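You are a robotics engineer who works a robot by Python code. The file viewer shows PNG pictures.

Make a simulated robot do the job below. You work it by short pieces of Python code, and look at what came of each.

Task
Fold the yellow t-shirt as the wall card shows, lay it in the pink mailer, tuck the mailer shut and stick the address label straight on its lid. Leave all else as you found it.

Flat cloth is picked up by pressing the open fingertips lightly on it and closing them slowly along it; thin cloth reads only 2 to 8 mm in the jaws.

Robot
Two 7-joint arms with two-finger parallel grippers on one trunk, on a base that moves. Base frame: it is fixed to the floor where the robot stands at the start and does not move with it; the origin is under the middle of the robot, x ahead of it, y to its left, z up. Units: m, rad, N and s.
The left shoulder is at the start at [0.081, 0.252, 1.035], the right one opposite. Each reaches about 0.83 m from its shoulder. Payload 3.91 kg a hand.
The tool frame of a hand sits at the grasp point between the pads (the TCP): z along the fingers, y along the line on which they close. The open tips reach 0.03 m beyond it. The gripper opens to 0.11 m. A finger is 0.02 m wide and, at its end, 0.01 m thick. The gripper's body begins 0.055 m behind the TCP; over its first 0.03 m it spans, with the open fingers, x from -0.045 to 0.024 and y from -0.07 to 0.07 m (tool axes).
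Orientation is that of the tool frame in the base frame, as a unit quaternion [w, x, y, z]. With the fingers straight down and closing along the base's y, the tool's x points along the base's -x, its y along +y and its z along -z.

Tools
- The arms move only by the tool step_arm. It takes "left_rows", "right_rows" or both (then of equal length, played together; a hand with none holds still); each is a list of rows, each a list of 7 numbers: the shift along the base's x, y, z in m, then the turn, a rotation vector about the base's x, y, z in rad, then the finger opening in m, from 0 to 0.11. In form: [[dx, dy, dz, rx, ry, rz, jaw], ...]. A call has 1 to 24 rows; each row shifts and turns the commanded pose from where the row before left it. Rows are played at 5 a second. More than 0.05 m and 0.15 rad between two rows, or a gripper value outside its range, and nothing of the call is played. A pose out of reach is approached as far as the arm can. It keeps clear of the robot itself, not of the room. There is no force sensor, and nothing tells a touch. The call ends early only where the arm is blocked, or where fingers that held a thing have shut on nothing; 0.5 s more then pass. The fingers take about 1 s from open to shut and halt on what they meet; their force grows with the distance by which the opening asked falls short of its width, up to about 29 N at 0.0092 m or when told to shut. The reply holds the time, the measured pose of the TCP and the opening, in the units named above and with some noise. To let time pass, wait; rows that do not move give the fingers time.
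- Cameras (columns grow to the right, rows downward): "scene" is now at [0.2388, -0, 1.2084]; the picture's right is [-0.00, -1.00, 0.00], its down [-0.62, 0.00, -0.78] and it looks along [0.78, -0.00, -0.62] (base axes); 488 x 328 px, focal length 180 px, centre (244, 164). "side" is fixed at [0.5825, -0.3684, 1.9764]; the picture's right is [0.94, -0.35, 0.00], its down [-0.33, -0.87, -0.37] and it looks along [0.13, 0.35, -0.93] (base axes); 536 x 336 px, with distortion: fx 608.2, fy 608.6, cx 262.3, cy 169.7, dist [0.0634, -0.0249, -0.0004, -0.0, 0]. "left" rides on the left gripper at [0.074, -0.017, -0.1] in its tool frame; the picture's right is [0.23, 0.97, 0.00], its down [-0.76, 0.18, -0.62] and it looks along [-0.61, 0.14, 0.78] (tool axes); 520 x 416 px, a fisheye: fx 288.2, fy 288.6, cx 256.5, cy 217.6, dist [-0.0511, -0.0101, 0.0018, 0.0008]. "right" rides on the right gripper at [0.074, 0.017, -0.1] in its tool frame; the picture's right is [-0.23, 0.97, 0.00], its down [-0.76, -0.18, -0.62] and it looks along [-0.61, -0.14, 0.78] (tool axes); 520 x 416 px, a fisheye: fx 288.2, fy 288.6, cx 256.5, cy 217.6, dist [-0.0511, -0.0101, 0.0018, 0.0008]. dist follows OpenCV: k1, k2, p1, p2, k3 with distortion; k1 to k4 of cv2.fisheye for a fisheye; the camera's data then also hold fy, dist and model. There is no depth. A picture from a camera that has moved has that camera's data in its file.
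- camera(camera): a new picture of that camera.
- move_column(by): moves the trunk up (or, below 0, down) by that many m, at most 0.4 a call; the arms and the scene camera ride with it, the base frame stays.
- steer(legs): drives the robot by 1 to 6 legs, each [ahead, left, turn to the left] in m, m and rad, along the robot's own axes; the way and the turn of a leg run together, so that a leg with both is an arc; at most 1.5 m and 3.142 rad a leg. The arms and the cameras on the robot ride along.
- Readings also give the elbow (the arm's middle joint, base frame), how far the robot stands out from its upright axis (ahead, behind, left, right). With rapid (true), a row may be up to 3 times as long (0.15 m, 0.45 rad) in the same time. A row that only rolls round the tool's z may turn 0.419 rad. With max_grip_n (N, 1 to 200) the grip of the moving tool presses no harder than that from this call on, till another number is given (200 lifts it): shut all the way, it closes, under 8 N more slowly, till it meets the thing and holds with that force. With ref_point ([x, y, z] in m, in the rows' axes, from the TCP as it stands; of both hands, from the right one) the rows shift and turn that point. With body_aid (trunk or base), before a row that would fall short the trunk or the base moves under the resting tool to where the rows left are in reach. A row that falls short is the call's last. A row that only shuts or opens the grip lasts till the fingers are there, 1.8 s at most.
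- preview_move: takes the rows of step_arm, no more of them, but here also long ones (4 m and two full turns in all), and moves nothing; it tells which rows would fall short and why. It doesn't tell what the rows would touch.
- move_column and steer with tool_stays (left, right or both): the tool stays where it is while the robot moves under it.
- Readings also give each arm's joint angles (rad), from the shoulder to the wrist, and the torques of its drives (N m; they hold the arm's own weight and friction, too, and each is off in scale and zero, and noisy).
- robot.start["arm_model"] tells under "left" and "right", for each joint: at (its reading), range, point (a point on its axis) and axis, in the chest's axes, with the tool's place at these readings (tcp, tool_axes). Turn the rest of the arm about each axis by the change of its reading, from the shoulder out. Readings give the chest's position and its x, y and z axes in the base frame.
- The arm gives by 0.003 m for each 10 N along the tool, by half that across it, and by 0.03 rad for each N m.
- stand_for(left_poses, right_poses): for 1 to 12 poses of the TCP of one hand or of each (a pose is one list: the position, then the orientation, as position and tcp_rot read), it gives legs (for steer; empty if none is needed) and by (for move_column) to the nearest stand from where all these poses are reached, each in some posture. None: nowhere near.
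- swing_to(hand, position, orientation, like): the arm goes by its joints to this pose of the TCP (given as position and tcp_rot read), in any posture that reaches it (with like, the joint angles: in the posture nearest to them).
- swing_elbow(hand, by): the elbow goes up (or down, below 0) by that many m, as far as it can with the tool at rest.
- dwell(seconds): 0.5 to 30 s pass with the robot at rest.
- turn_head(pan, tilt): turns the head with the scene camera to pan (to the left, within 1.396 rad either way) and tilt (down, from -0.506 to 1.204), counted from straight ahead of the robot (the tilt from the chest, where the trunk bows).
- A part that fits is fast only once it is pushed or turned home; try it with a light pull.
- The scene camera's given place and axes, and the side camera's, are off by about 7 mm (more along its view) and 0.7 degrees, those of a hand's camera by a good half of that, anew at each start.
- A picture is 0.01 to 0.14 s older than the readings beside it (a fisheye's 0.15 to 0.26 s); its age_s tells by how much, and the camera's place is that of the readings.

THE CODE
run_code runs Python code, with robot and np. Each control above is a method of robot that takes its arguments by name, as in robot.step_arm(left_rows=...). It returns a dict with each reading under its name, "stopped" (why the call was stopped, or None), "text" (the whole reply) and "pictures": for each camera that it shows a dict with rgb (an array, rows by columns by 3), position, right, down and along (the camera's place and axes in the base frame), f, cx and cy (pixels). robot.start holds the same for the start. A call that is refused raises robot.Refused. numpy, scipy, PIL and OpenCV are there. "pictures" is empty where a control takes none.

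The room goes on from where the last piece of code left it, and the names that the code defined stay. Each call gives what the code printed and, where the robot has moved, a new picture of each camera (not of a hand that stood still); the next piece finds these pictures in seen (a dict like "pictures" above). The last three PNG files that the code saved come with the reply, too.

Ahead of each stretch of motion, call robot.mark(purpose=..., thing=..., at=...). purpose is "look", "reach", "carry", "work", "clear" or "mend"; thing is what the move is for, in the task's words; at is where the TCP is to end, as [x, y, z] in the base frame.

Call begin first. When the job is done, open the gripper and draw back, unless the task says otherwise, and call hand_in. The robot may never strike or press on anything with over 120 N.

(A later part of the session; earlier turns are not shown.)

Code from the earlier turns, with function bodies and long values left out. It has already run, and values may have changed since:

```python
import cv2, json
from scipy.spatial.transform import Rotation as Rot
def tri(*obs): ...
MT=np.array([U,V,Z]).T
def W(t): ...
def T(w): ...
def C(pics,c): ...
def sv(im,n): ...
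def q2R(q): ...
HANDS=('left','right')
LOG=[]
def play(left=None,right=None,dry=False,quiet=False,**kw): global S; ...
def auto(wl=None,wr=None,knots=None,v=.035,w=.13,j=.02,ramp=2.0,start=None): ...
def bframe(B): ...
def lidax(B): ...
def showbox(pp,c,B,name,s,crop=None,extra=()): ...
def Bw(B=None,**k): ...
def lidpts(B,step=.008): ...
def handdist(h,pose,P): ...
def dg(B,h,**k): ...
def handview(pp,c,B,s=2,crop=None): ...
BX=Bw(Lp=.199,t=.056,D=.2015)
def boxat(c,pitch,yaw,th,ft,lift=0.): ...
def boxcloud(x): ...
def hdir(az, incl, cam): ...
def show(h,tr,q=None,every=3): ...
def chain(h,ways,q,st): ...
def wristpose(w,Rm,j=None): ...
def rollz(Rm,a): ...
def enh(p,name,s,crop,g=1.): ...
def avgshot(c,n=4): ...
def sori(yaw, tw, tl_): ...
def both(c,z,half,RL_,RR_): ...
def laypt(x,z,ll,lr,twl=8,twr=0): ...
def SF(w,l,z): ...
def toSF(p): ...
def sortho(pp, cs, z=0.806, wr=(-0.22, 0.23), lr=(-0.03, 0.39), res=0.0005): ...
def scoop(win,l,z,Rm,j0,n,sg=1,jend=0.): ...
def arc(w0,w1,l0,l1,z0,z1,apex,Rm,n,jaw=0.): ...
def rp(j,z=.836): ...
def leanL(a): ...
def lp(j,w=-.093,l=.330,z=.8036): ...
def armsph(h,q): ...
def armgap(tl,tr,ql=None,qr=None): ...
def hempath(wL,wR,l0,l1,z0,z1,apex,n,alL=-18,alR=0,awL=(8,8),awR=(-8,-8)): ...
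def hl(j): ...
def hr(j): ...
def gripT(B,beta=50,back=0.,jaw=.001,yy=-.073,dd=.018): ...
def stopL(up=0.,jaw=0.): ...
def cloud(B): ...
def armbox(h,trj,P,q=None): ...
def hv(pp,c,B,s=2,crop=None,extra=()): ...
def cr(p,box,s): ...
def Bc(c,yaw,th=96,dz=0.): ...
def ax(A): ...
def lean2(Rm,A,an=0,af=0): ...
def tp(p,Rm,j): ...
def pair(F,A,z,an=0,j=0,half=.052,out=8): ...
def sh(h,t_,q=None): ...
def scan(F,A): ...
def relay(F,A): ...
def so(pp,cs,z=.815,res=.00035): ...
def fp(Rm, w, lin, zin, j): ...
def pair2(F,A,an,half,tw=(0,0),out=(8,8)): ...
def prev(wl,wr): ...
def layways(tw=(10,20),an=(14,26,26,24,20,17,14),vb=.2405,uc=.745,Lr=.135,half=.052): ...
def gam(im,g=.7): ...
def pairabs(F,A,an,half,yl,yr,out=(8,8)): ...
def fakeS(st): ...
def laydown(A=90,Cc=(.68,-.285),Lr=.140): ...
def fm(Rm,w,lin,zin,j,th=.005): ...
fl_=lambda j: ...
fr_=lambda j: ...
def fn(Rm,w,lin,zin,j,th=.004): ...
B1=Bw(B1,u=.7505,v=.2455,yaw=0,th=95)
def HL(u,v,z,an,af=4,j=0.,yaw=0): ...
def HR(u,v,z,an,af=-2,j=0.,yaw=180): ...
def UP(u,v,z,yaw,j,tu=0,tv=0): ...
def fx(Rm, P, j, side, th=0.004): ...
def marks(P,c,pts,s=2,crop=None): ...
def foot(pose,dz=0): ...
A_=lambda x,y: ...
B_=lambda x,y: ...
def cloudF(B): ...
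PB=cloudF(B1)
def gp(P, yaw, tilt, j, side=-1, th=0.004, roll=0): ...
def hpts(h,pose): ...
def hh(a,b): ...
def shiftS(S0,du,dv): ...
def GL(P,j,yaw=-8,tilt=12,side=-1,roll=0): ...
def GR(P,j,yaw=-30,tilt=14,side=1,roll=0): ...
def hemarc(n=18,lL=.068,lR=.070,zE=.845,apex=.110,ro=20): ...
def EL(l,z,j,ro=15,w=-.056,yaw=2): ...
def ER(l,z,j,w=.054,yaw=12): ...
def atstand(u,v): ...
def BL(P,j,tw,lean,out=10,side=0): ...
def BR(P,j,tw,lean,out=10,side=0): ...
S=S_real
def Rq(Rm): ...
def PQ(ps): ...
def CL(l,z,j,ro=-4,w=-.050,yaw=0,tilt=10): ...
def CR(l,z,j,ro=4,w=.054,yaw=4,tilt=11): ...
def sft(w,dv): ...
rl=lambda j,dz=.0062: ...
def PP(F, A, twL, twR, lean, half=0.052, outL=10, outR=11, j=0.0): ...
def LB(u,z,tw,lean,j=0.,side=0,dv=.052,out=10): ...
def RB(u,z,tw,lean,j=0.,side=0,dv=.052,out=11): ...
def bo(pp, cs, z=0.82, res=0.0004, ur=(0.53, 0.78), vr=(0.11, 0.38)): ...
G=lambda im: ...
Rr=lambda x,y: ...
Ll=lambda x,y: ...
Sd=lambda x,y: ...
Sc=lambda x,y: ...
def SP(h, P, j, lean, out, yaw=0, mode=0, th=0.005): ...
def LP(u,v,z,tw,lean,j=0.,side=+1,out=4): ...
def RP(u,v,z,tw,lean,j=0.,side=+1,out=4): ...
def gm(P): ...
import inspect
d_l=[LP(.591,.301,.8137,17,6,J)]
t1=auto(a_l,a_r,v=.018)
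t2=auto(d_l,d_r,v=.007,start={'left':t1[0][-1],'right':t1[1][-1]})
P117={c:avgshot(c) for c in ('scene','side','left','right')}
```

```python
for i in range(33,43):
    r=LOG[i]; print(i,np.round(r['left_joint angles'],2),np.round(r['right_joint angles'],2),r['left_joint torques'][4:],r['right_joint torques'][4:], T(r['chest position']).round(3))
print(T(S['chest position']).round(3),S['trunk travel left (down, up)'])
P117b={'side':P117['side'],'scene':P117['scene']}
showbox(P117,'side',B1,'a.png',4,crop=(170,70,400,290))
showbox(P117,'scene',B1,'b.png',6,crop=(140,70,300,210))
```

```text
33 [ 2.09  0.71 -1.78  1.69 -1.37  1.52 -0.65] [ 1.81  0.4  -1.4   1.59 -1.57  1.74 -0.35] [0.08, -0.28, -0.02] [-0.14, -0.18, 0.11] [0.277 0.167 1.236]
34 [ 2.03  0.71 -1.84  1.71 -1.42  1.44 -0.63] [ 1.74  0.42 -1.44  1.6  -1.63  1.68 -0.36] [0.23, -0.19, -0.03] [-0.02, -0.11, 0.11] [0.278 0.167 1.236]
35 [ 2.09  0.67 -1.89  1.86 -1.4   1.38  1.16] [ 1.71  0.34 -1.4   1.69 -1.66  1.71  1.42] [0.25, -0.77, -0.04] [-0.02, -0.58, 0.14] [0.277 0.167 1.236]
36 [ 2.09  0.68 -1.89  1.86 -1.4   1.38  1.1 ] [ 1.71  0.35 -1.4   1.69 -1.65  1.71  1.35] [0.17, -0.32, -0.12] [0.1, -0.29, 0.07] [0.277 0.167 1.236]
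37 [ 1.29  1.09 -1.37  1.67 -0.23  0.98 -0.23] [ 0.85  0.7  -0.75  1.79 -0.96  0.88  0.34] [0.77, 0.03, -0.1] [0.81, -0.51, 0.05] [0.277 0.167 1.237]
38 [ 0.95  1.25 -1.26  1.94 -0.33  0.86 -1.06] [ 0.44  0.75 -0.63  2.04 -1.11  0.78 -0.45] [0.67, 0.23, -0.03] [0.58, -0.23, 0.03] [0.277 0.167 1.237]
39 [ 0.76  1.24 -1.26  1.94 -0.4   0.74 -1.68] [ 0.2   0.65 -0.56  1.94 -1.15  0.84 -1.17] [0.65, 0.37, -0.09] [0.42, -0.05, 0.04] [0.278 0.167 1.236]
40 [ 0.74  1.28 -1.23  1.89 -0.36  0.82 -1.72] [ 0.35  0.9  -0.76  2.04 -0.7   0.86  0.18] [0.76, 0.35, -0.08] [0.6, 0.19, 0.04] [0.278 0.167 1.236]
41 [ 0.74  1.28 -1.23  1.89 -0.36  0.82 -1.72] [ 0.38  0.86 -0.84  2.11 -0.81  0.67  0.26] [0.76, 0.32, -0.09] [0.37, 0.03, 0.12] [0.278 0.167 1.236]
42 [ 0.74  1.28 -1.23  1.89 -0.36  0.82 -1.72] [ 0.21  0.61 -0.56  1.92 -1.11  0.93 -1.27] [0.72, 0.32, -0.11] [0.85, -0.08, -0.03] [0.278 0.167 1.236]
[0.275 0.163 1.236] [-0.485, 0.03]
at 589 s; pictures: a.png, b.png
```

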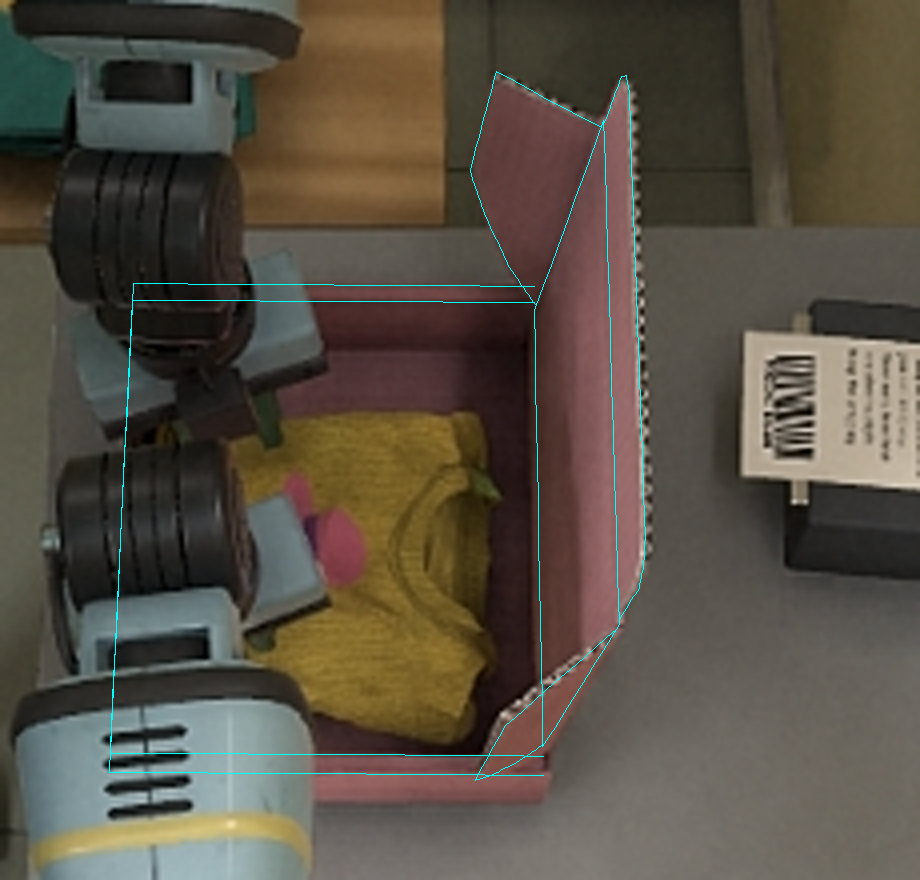

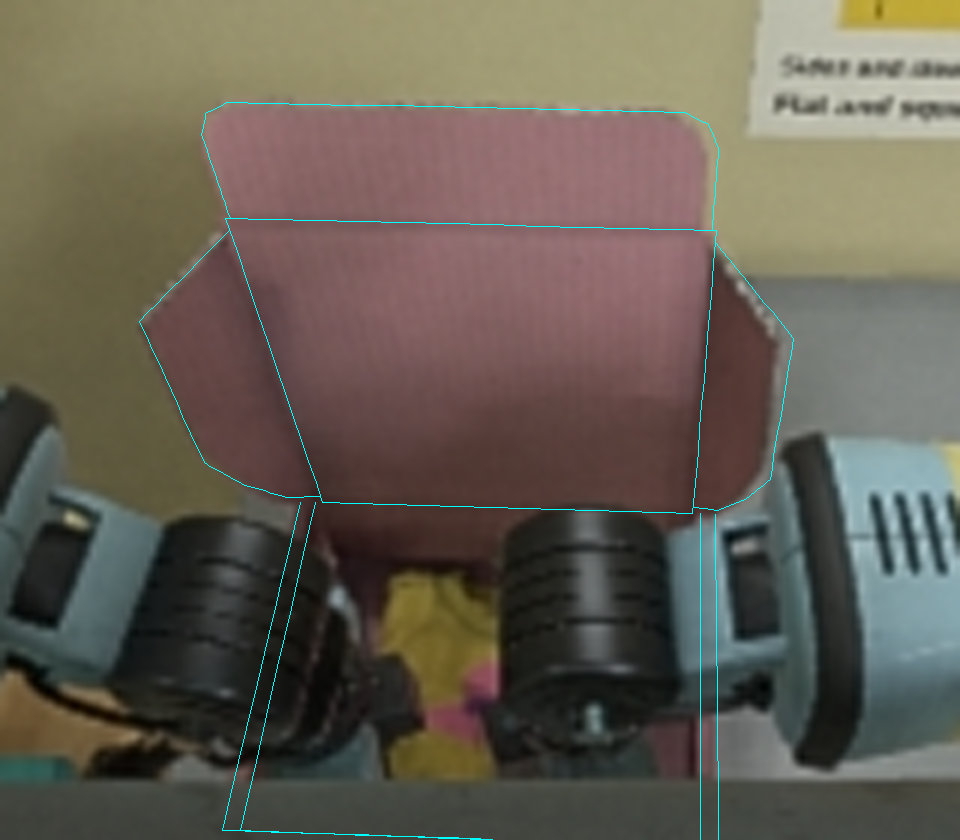

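```python
J=.026
e_l=[LP(.592,.301,.84,17,6,.022),LP(.598,.322,.915,30,3,J)]; e_r=[RP(.592,.187,.84,21,6,.022),RP(.598,.168,.915,27,3,J)]
print(prev(e_l,e_r))
tl,tr=auto(e_l,e_r,v=.022)
print(len(tl),np.min([handdist('left',a,PB) for a in tl],0),np.min([handdist('right',a,PB) for a in tr],0),min(hh(a,b) for a,b in zip(tl,tr)))
robot.mark(purpose='clear',thing='yellow t-shirt',at=[float(x) for x in W(e_l[-1][0])])
play(tl,tr)
P118={c:avgshot(c) for c in ('scene','side','left','right')}
sv(np.hstack([G(cr(P118['left'],(60,20,460,376),2)),G(cr(P118['right'],(60,20,460,376),2))]),'a.png')
sv(bo(P118,['side','left','right'],z=.817,res=.0005),'b.png')
```

```text
every row is in reach
7 [0.0352 0.0163 0.0371 0.0615] [0.0179 0.0518 0.0356 0.0668] 0.0197
left [0.606  0.331  0.9458] off [-0.6  0.7  0.4] rot [-0.   0.   0.1] gap 0.0265 q [ 1.87  0.75 -1.97  2.26 -1.87  1.2  -2.66] tau [13.01, -0.68, 7.08, -0.45, 0.0, -0.38, -0.05] elb [0.54 0.63 1.23]
right [0.6077 0.1729 0.9459] off [-1.2  0.8  0.4] rot [ 0.1 -0.1  0.2] gap 0.0253 q [ 1.43  0.3  -1.48  1.98 -1.96  1.63  2.77] tau [20.32, 2.03, 3.89, 1.78, -0.1, -0.07, 0.06] elb [ 0.61 -0.15  1.11]
at 591 s; pictures: scene, right, left, side, a.png, b.png
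```

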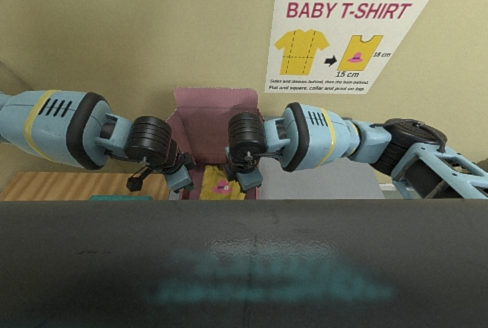

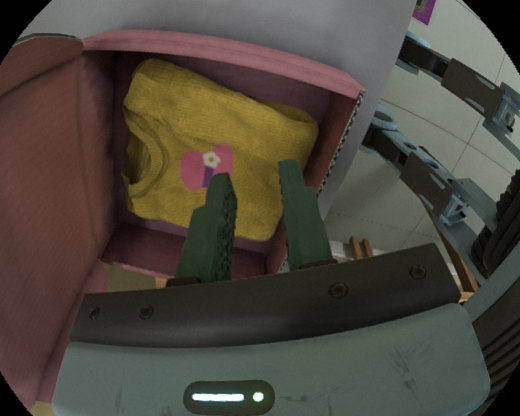

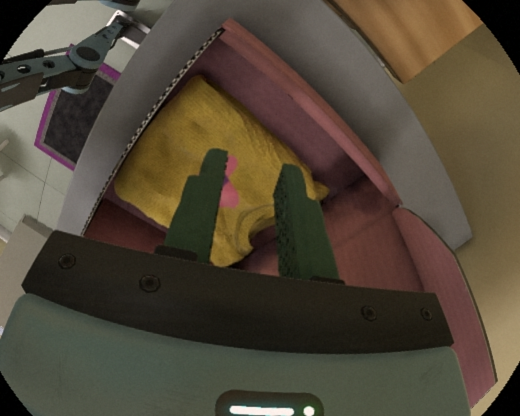

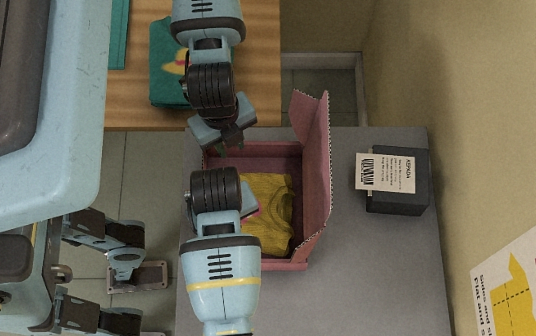

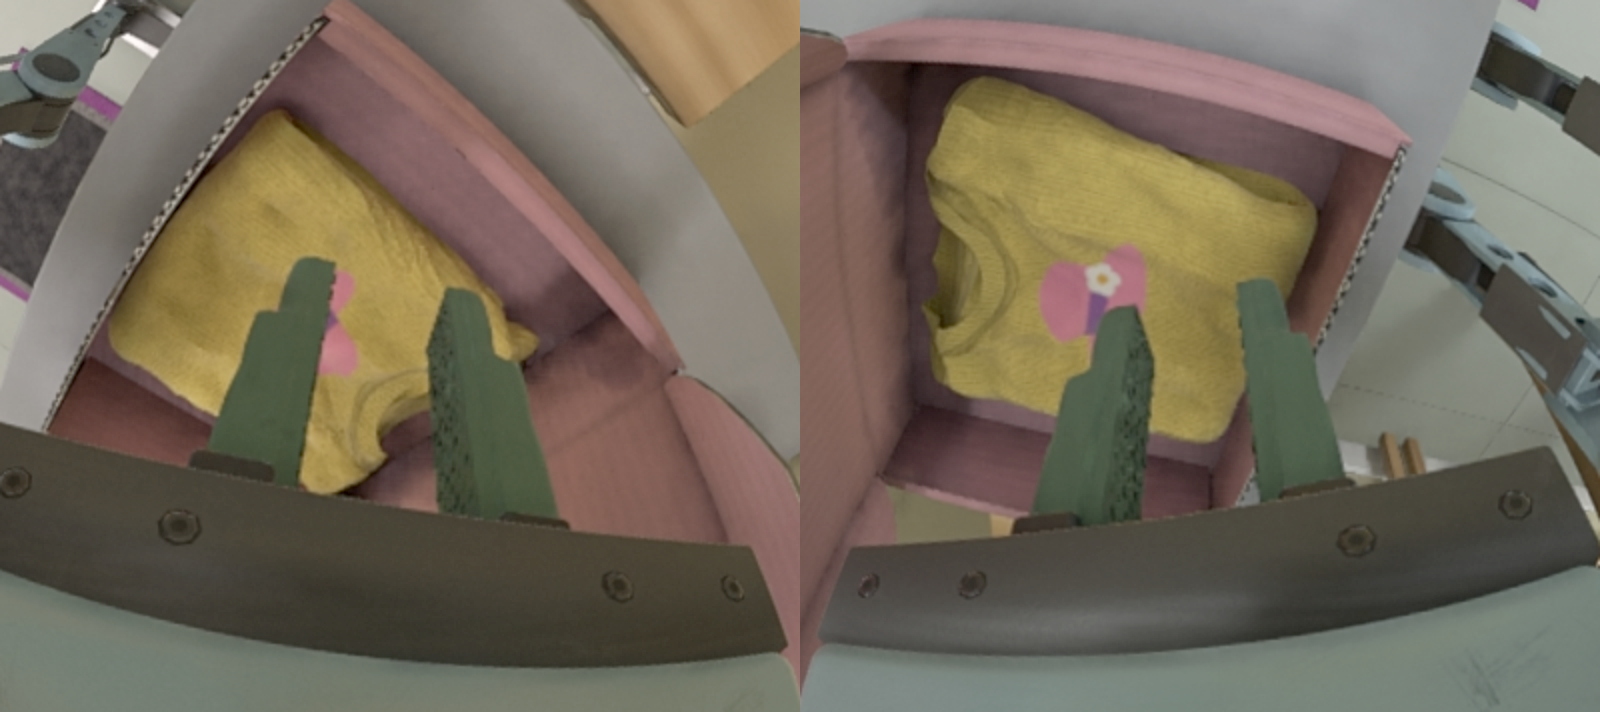

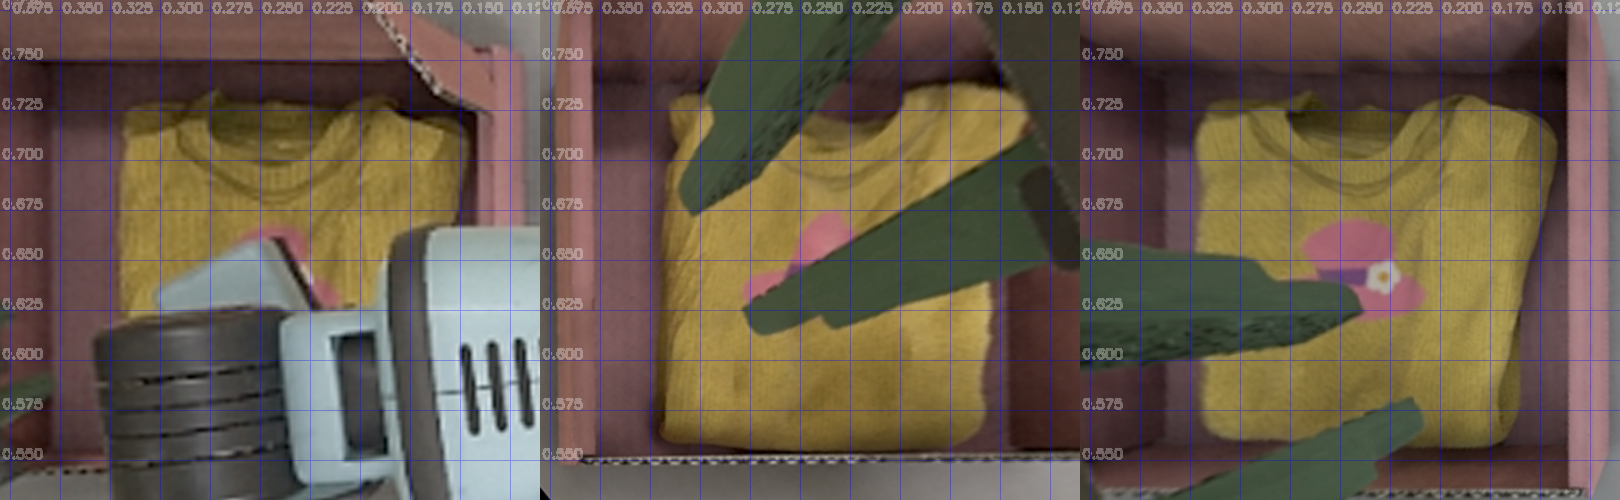

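```python
def ymask(p):
    hsv=cv2.cvtColor(p['rgb'],cv2.COLOR_RGB2HSV); H,Sa,V=[hsv[...,i].astype(int) for i in range(3)]
    return H,Sa,V
views=[(P117,'left'),(P117,'right'),(P118,'left'),(P118,'right'),(P118,'side'),(P117,'side'),(P118,'scene')]
us=np.arange(.54,.76,.002); vs=np.arange(.125,.365,.002); zs=np.arange(.803,.865,.002)
UU,VV,ZZ=np.meshgrid(us,vs,zs,indexing='ij'); X=W(np.c_[UU.ravel(),VV.ravel(),ZZ.ravel()]); occ=np.ones(len(X),bool); ms=[]
for P,c in views:
    p=C(P,c); H,Sa,V=ymask(p); bg=((H<12)|(H>150))&(Sa>35)
    n,lab,st,_=cv2.connectedComponentsWithStats(bg.astype(np.uint8)); big=[i for i in range(1,n) if st[i,4]>(2500 if c in('left','right') else 300)]; bg=np.isin(lab,big)
    ms.append(cv2.resize(np.where(bg[...,None],p['rgb']//3,p['rgb']),(400,320)))
    print(c,T(p['position']).round(3))
sv(np.vstack([np.hstack(ms[:4]),np.hstack(ms[4:]+[ms[0]*0])]),'a.png')
sv(np.hstack([G(cr(P117['left'],(280,160,440,300),5)),G(cr(P118['left'],(180,160,340,300),5))]),'b.png')
sv(np.hstack([G(cr(P117['right'],(30,70,190,300),4)),G(cr(P118['right'],(100,40,260,270),4))]),'c.png')
```

```text
left [0.554 0.377 0.934]
right [0.601 0.105 0.941]
left [0.551 0.392 1.036]
right [0.624 0.089 1.044]
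side [ 0.675 -0.14   1.977]
side [ 0.675 -0.14   1.977]
scene [0.383 0.162 1.394]
at 591 s; pictures: a.png, b.png, c.png
```

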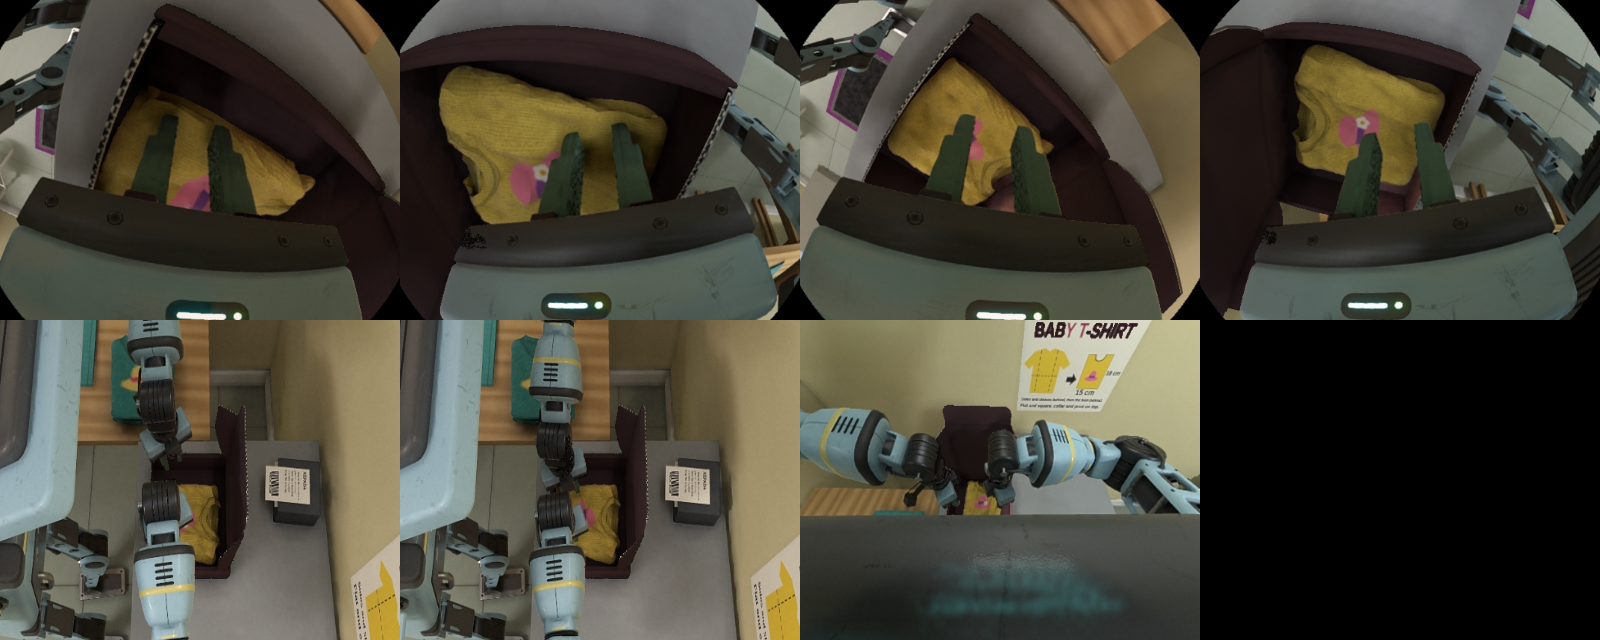

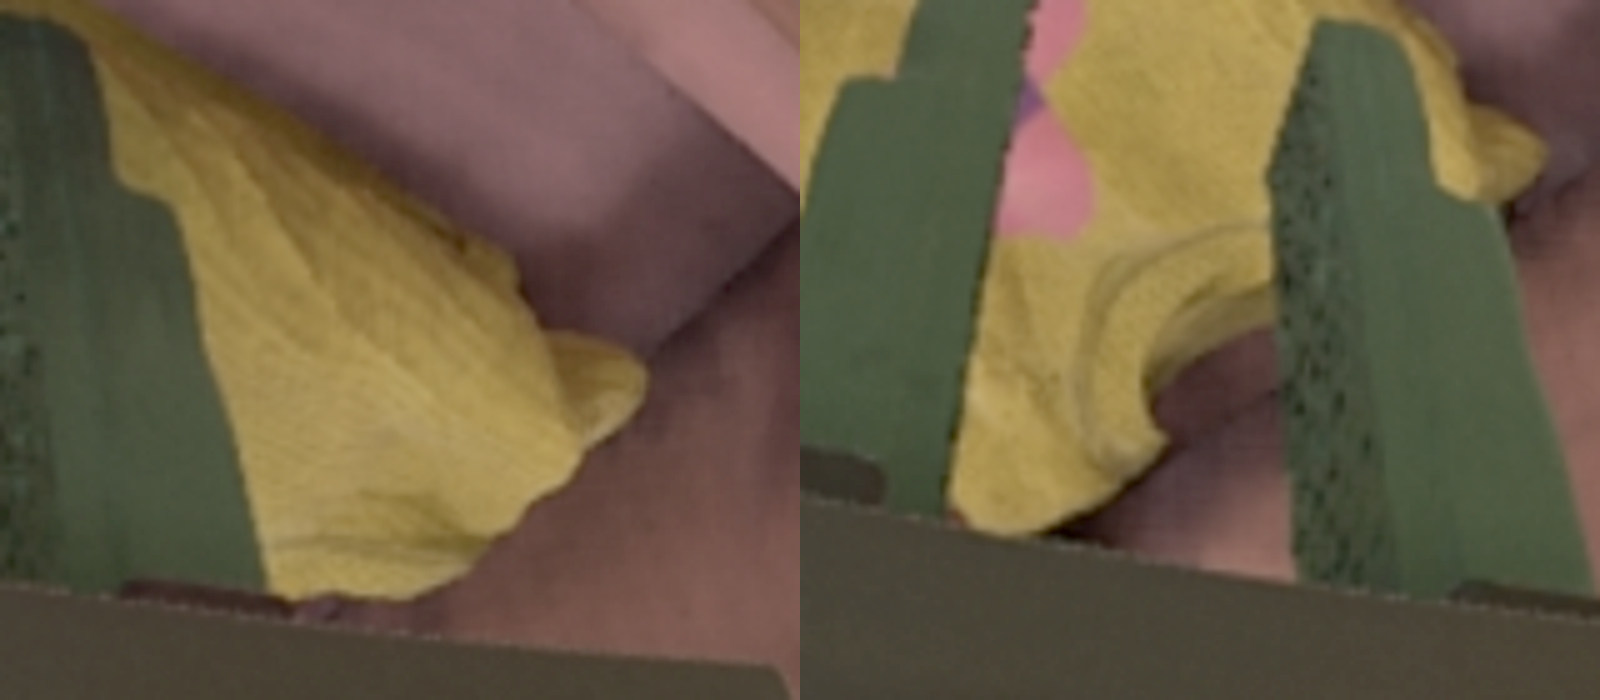

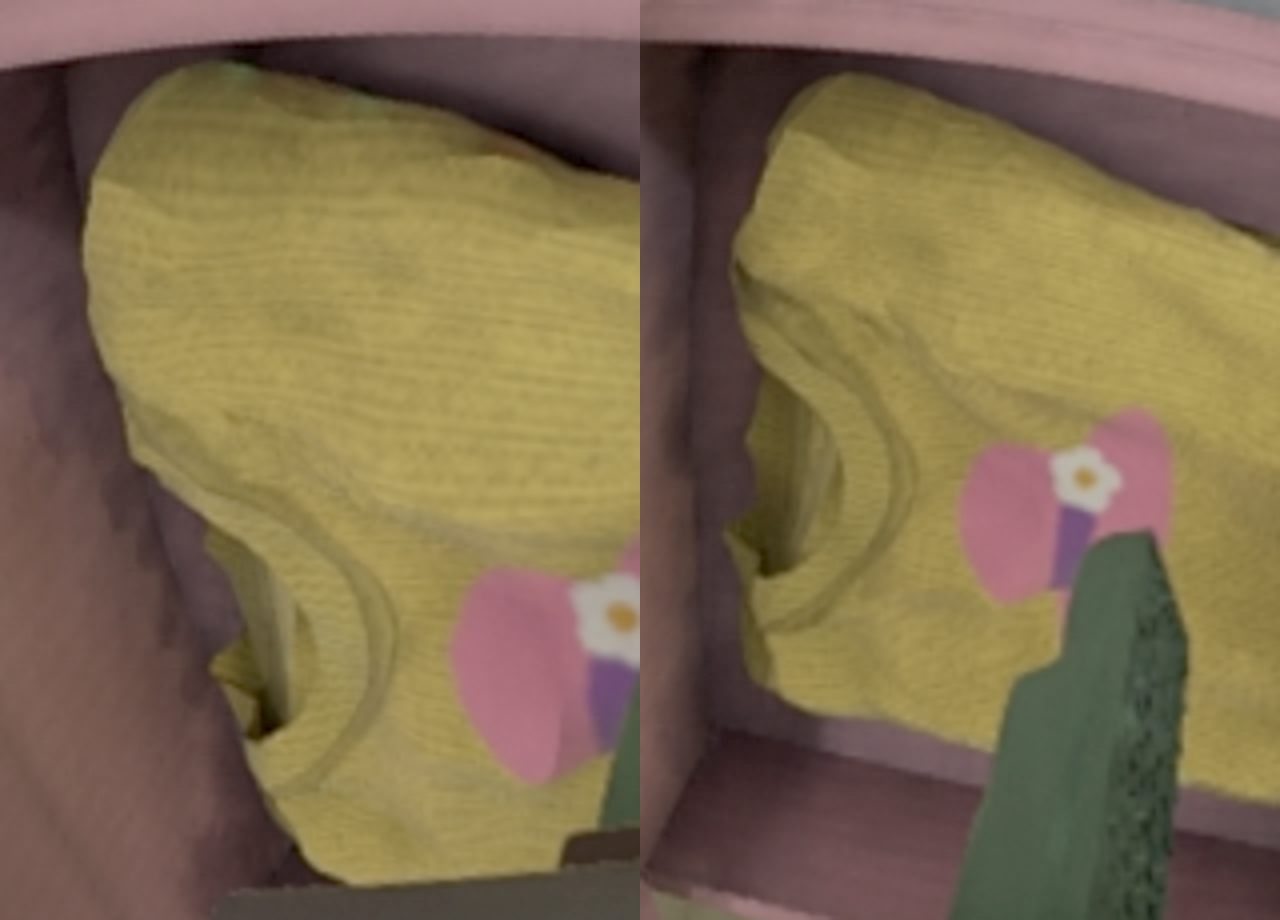

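```python
r7,r8,l7,l8=C(P117,'right'),C(P118,'right'),C(P117,'left'),C(P118,'left')
a=lambda x,y:np.array([30+x/4-.5,70+y/4-.5]); b=lambda x,y:np.array([100+(x-640)/4-.5,40+y/4-.5]); c8=lambda x,y:np.array([180+(x-800)/5-.5,160+y/5-.5])
for n,o in {'neckR':[(r7,a(132,455)),(r8,b(742,330)),(l8,c8(1168,440))],'shR':[(r7,a(100,182)),(r8,b(790,130))],'collar':[(r7,a(398,630)),(r8,b(915,478))],
 'flower':[(r7,a(623,617)),(r8,b(1085,478))],'neckL':[(r7,a(245,740)),(r8,b(757,578))],'tipL':[(r7,a(210,668)),(r8,b(724,532))],'crease':[(r7,a(235,415)),(r8,b(885,315))],'spot':[(r7,a(385,265)),(r8,b(918,248))]}.items():
    X,e=tri(*o); print(n,T(X),e)
```

```text
neckR [0.726  0.2046 0.8249] [array([-0.8, -2.9]), array([-0.6,  2.5]), array([-0.7, -0.5])]
shR [0.7147 0.1538 0.83  ] [array([-0.6, -3. ]), array([0.1, 2. ])]
collar [0.6796 0.2356 0.8223] [array([-1.7, -2. ]), array([1.1, 1.5])]
flower [0.6407 0.2287 0.8174] [array([-1.3, -1.2]), array([0.9, 0.9])]
neckL [0.719  0.2697 0.8284] [array([-1.2, -1.4]), array([0.8, 1.1])]
tipL [0.7348 0.2676 0.815 ] [array([-0.8, -1.2]), array([0.6, 0.9])]
crease [0.6863 0.1846 0.8407] [array([0.7, 1.5]), array([-0.3, -1. ])]
spot [0.6992 0.1964 0.7744] [array([-0. , -0.1]), array([0., 0.])]
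at 591 s; pictures: none, as the robot has not moved
```

```python
B2=Bw(B1,fl=50,fr=54); PB=cloudF(B2)
def dgu(B,h,up,jaw,**k):
    p,Rm,j=dg(B,h,jaw=jaw,**k); return [p+lidax(B)[1]*up,Rm,jaw]
preL=dgu(B2,'left',.046,.03); preR=dgu(B2,'right',.046,.03); print(preL[0],preR[0])
wl=[UP(.615,.355,1.02,-5,.03),UP(.655,.385,1.09,70,.03),UP(.705,.39,1.112,120,.03,tu=-2),preL]
wr=[UP(.612,.145,1.02,138,.03),UP(.645,.115,1.09,172,.03),UP(.705,.105,1.112,203,.03,tu=-2),preR]
print(prev(wl,wr))
tl,tr=auto(wl,wr,v=.035,w=.14)
print(len(tl)); ql=sh('left',tl); qr=sh('right',tr)
print(np.array([handdist('left',a,PB) for a in tl]).min(1)); print(np.array([handdist('right',a,PB) for a in tr]).min(1)); print(min(hh(a,b) for a,b in zip(tl,tr)))
print(armbox('left',tl,PB).min(),armbox('right',tr,PB).min(),armgap(tl,tr)[0].min())
for h in HANDS: print(h,handdist(h,dg(B2,h,jaw=.03),PB))
```

```text
[0.74   0.3812 1.0987] [0.7431 0.1077 1.0988]
every row is in reach
27
   left 27 err 0.0001 mg 0.25 (row 2 j4) step 0.12 q [ 2.15  0.66 -1.87  1.66 -1.25  1.51  0.21]
   right 27 err 0.0001 mg 0.26 (row 0 j7) step 0.11 q [ 1.91  0.37 -1.53  1.55 -1.41  1.68  0.6 ]
[0.0576 0.0564 0.0488 0.0442 0.0456 0.0532 0.0635 0.0721 0.0789 0.0834 0.0789 0.0711 0.0625 0.0566 0.0566 0.053  0.0485 0.0455 0.044  0.0433 0.0424 0.0416
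 0.0408 0.0403 0.0342 0.0284 0.0255]
[0.061  0.0671 0.0688 0.0728 0.0781 0.0825 0.084  0.0848 0.0855 0.0868 0.0863 0.0824 0.0786 0.0752 0.0712 0.0666 0.062  0.0575 0.0534 0.0498 0.0469 0.0448
 0.0432 0.0396 0.0344 0.0274 0.0233]
0.0295
0.076 0.077 0.057
left [0.016  0.014  0.0185 0.032 ]
right [0.0204 0.0096 0.017  0.0378]
at 591 s; pictures: scene, side
```

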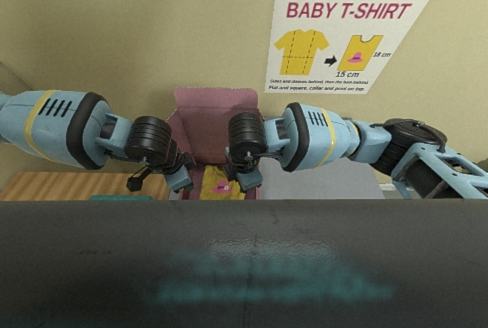

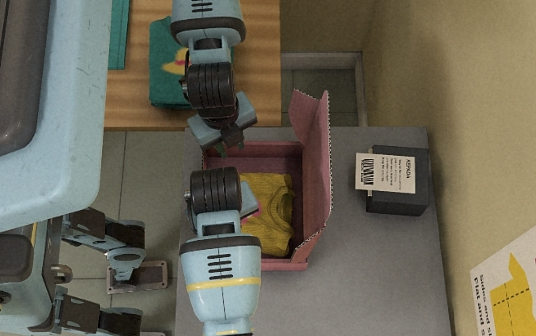

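```python
robot.mark(purpose='reach',thing='pink mailer, side flaps of the lid',at=[float(x) for x in W(dg(B2,'left')[0])])
play(tl,tr)
P119={c:avgshot(c) for c in ('scene','side','left','right')}
sv(np.hstack([G(handview(P119,'left',B2,2,crop=(60,0,460,340))),G(handview(P119,'right',B2,2,crop=(60,0,460,340)))]),'a.png')
sv(bo(P119,['side','scene'],z=.817),'b.png')
```

```text
left [0.7403 0.3813 1.0991] off [0.3 0.1 0.4] rot [ 0.3 -0.  -0.1] gap 0.0295 q [ 2.15  0.65 -1.88  1.66 -1.25  1.51  0.21] tau [17.16, -1.56, 7.67, -2.94, 0.11, -0.26, -0.12] elb [0.55 0.61 1.32]
right [0.7421 0.1097 1.0985] off [-1.1  2.  -0.3] rot [-0.3  0.1  0.2] gap 0.0283 q [ 1.84  0.36 -1.44  1.55 -1.47  1.74  0.61] tau [24.94, 3.11, 4.26, -0.03, -0.08, -0.14, 0.14] elb [ 0.63 -0.17  1.24]
at 597 s; pictures: scene, right, left, side, a.png, b.png
```

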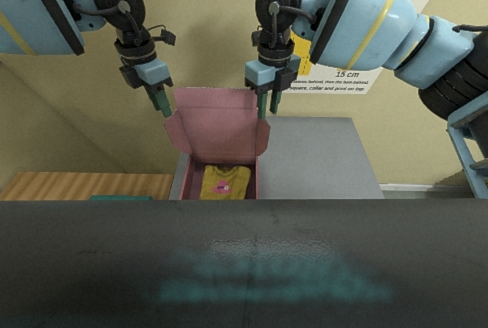

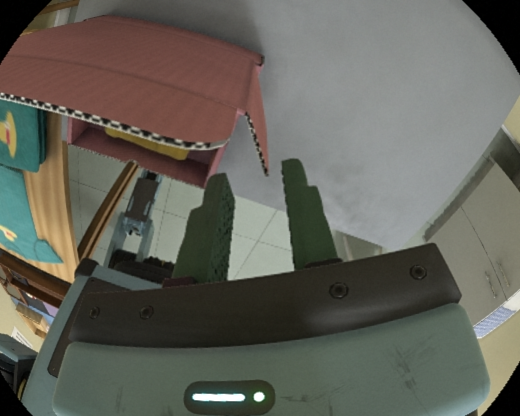

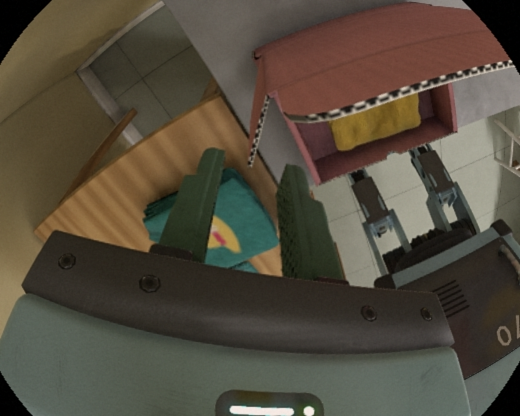

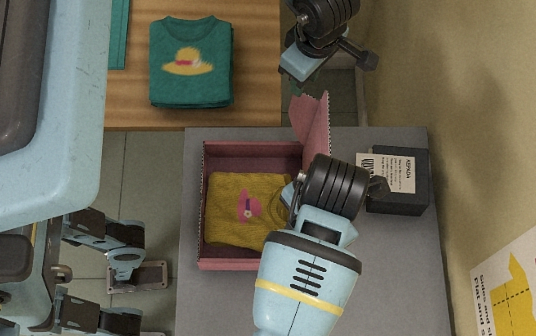

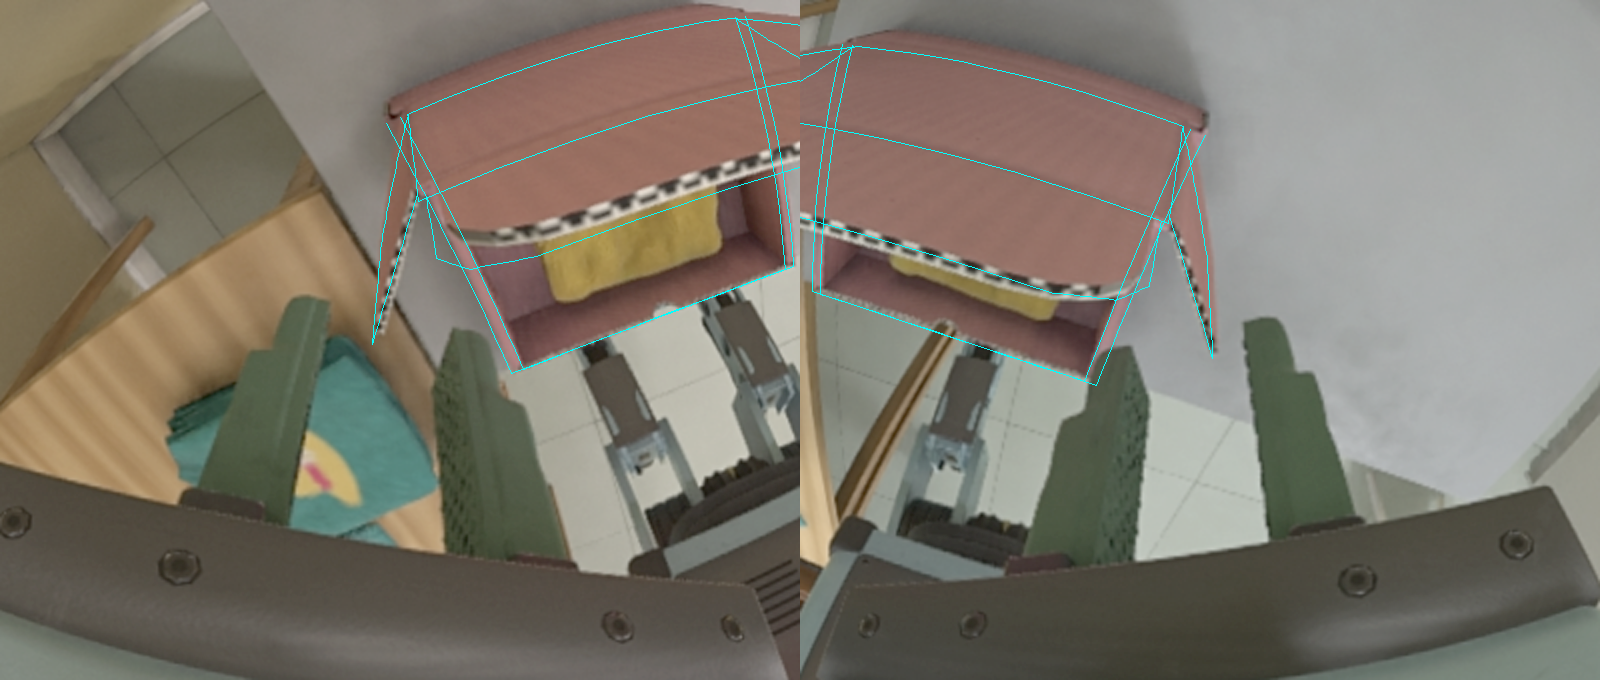

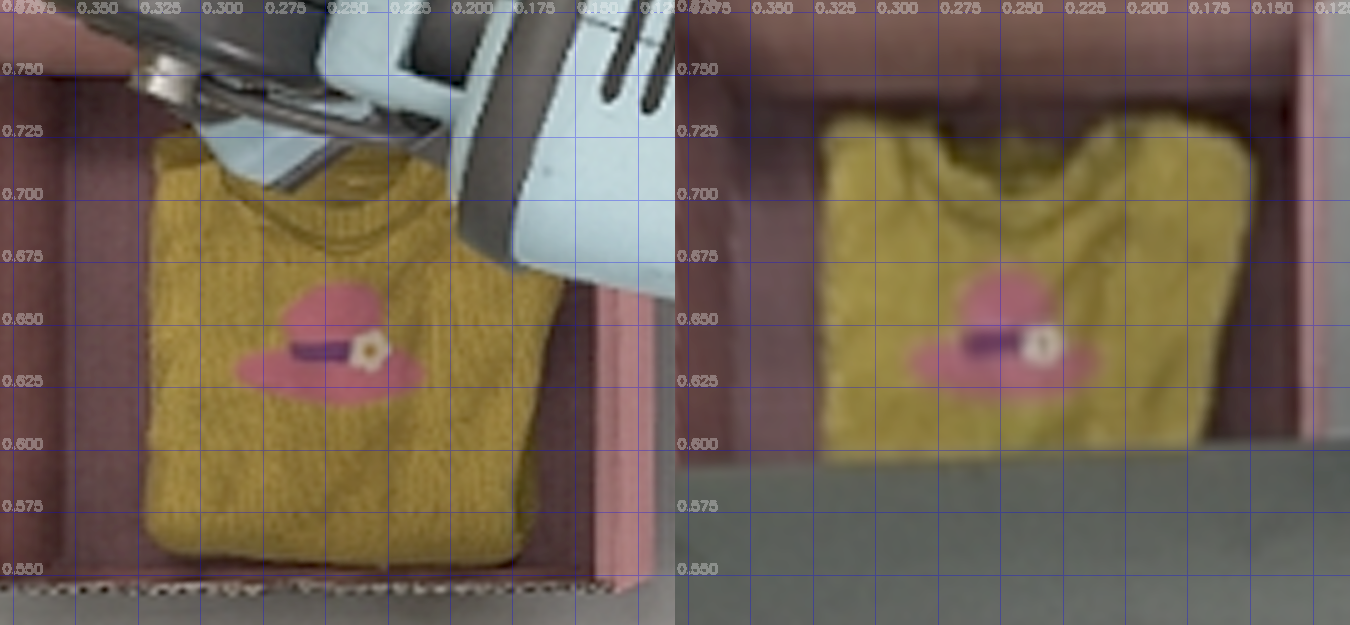

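```python
gl,gr=[list(dg(B2,h,jaw=.026)) for h in HANDS]
tl,tr=auto([gl],[gr],v=.014)
tl+=[[gl[0],gl[1],.001]]; tr+=[[gr[0],gr[1],.001]]
fl_=[list(dg(Bw(B2,th=95-4.5*a),'left',ang=50+43*a)) for a in np.linspace(0,1,6)[1:]]; fr_=[list(dg(Bw(B2,th=95-4.5*a),'right',ang=54+39*a)) for a in np.linspace(0,1,6)[1:]]
print(prev([gl]+fl_,[gr]+fr_))
t2=auto(fl_,fr_,v=.01,w=.09,start={'left':tl[-1],'right':tr[-1]})
for a_,b_,k in zip(fl_,fr_,np.linspace(0,1,6)[1:]):
    Pk=lidpts(Bw(B2,th=95-4.5*k))[0]; print(handdist('left',a_,Pk),handdist('right',b_,Pk),hh(a_,b_))
r=play(tl,tr)
print(r['left_finger_gap'],r['right_finger_gap'])
if 0.001<r['left_finger_gap']<.005 and .001<r['right_finger_gap']<.005:
    robot.mark(purpose='work',thing='pink mailer, fold the side flaps in',at=[float(x) for x in W(fl_[-1][0])])
    play(*t2)
B3=Bw(B2,th=90.5,fl=93,fr=93)
P120={c:avgshot(c) for c in ('scene','side','left','right')}
sv(np.hstack([G(handview(P120,'left',B3,2,crop=(60,0,460,340))),G(handview(P120,'right',B3,2,crop=(60,0,460,340)))]),'a.png')
showbox(P120,'side',B3,'b.png',4,crop=(170,70,400,290))
```

```text
every row is in reach
[0.0287 0.0287 0.0181 0.0344] [0.0271 0.0265 0.0158 0.0402] 0.1037
[0.0288 0.0288 0.0176 0.0369] [0.0264 0.0258 0.0146 0.0427] 0.0955
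[0.0289 0.0289 0.0171 0.0392] [0.0257 0.0251 0.0134 0.0443] 0.0899
[0.0289 0.0289 0.0165 0.0406] [0.025  0.0244 0.012  0.0452] 0.0872
[0.0279 0.0288 0.0122 0.0414] [0.0243 0.023  0.0074 0.046 ] 0.0779
left [0.736  0.382  1.0533] off [0.  0.8 0.5] rot [ 0.4 -0.1 -0.1] gap 0.0022 q [ 2.09  0.66 -1.93  1.7  -1.31  1.42  0.23] tau [18.03, -2.84, 8.12, -2.33, 0.27, -0.49, -0.05] elb [0.55 0.61 1.3 ]
right [0.7389 0.1091 1.0524] off [-0.3  1.4 -0.6] rot [-0.4  0.   0.1] gap 0.0024 q [ 1.77  0.37 -1.48  1.57 -1.53  1.68  0.61] tau [25.49, 1.68, 4.44, 0.18, 0.23, -0.37, 0.1] elb [ 0.63 -0.17  1.22]
0.0022 0.0024
left [0.7125 0.3559 1.0519] off [0.1 1.1 0.6] rot [0.4 0.  0.1] gap 0.002 q [ 2.17  0.65 -1.98  1.85 -1.35  1.32  1.13] tau [16.52, -2.67, 8.46, -2.86, 0.37, -0.61, -0.08] elb [0.55 0.6  1.32]
right [0.7167 0.1329 1.0515] off [-0.4  0.9  0.2] rot [0.  0.1 0.1] gap 0.0021 q [ 1.78  0.35 -1.48  1.69 -1.59  1.65  1.43] tau [24.43, 2.34, 4.77, 0.55, -0.02, -0.46, 0.1] elb [ 0.63 -0.16  1.22]
at 602 s; pictures: scene, right, left, side, a.png, b.png
```

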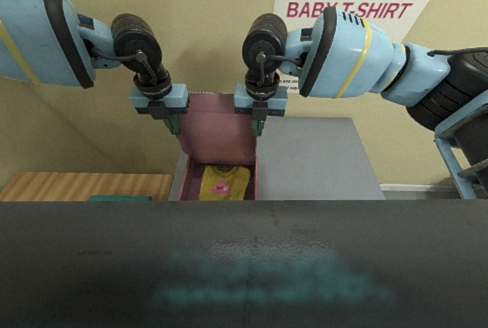

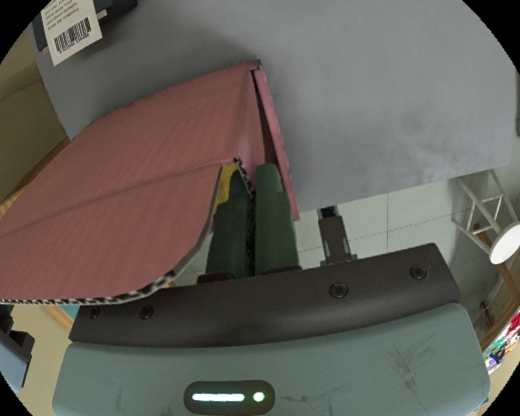

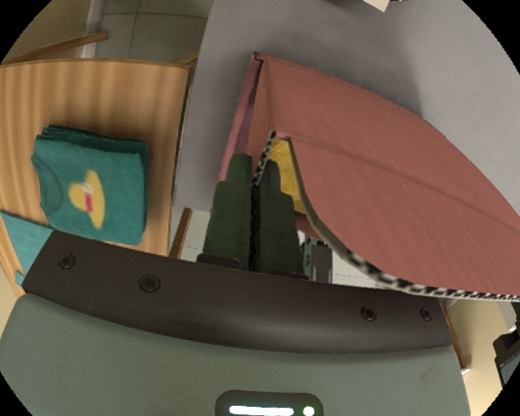

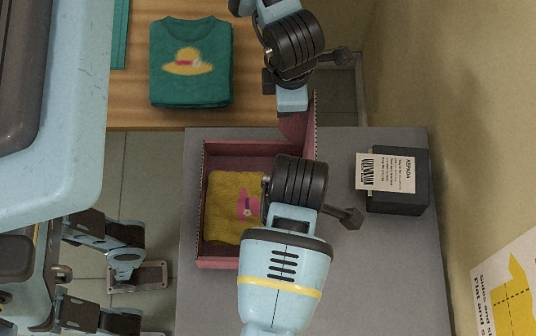

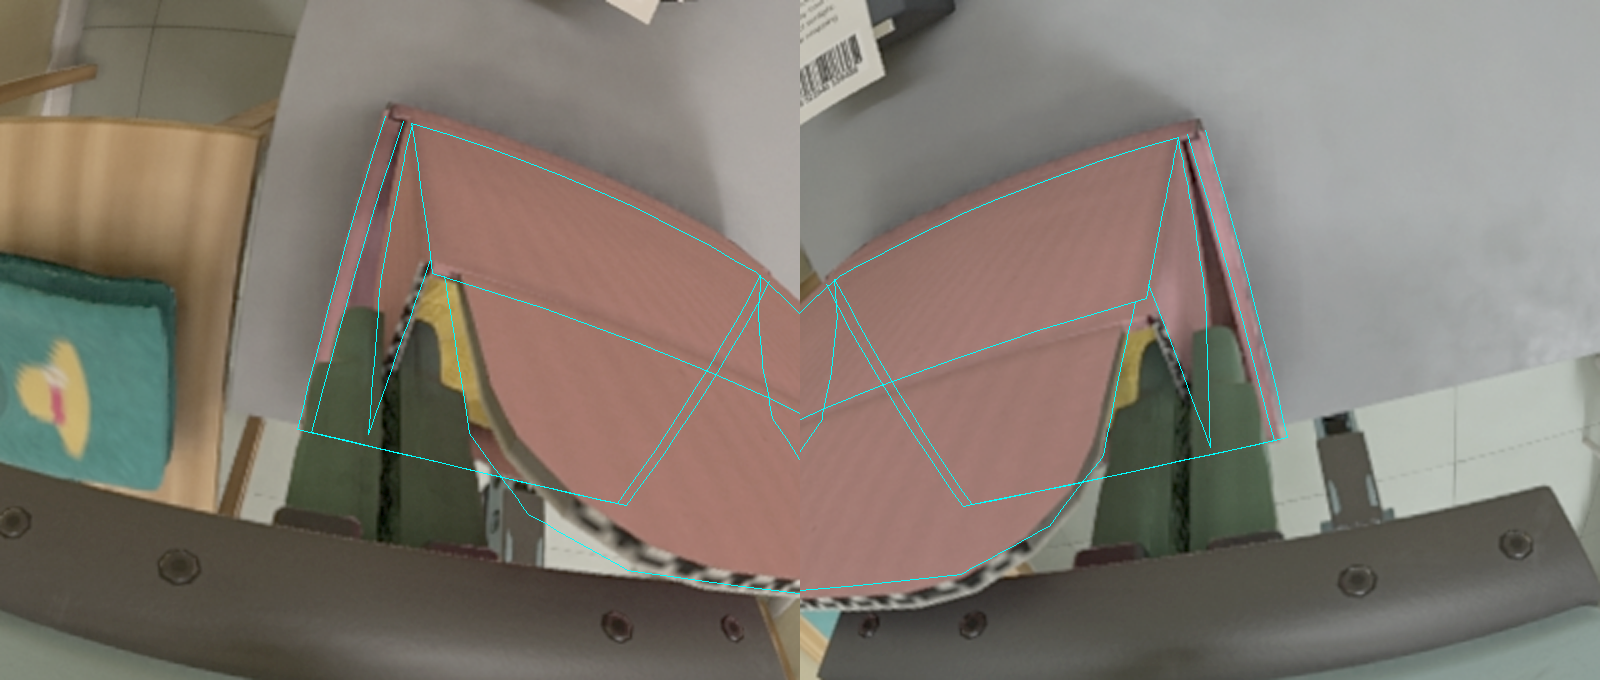

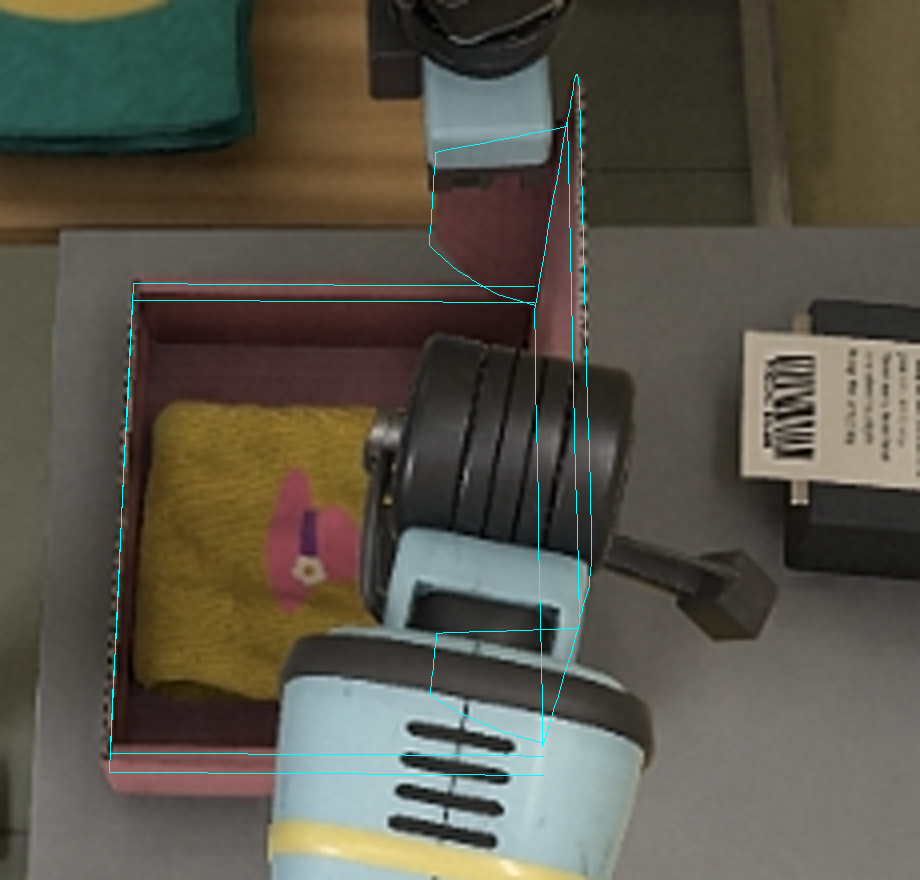

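```python
def findP(i,c='right'):
    r=LOG[i]; out=[]
    Rm=q2R(r[c+'_tcp_rot']); cp=np.array(r[c+'_position'])+Rm@np.array([.074,.017 if c=='right' else -.017,-.1])
    for k,v in list(globals().items()):
        if k[0]=='P' and k[1:2].isdigit() and isinstance(v,dict) and c in v and np.linalg.norm(np.array(v[c]['position'])-cp)<.004: out.append(k)
    return out
for i in range(33,44): print(i,findP(i))
k=findP(35)[0]; Po=globals()[k]
sv(np.vstack([np.hstack([G(cr(P,(200,100,340,280),3)) for P in (Po['left'],P120['left'],Po['right'],P120['right'])])]),'a.png')
print(BX)
for i in (35,36,37,38,39):
    r=LOG[i]
    for h in HANDS: print(i,h,T(r[h+'_position']).round(4),np.degrees(Rot.from_matrix(MT.T@q2R(r[h+'_tcp_rot'])).as_rotvec()).round(1))
```

```text
33 ['P13']
34 ['P14']
35 ['P15', 'P16']
36 ['P16']
37 ['P17']
38 ['P18']
39 ['P19']
40 ['P20']
41 ['P21']
42 ['P22', 'P23']
43 ['P24']
{'u': 0.7464, 'v': 0.2495, 'z': 0.864, 'yaw': 2.5, 'a': 0.111, 'Lp': 0.199, 't': 0.056, 'd': 0.055, 'th': 23, 'fl': 88, 'fr': 88, 'ft': 0, 'wo': 0.1245, 'wi': 0.1155, 'D': 0.2015}
35 left [0.7137 0.3587 1.0507] [-179.6   -5.6    1.2]
35 right [0.7205 0.1355 1.051 ] [179.9  -4.3  -0.4]
36 left [0.7136 0.36   1.0509] [180.    0.8  -1.1]
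36 right [0.7207 0.1341 1.051 ] [-179.9   -1.1    0.9]
37 left [0.7075 0.387  1.0444] [95.9  1.4  1.2]
37 right [0.7183 0.1041 1.0447] [-96.   -0.9   0.6]
38 left [0.6018 0.3824 0.9816] [ 95.  -34.5  29.8]
38 right [0.6126 0.1021 0.9775] [-91.5 -33.8 -30.7]
39 left [0.564  0.381  0.9053] [ 92.5 -58.6  49.4]
39 right [0.576  0.1006 0.8976] [-84.  -55.1 -52.6]
at 602 s; pictures: a.png
```

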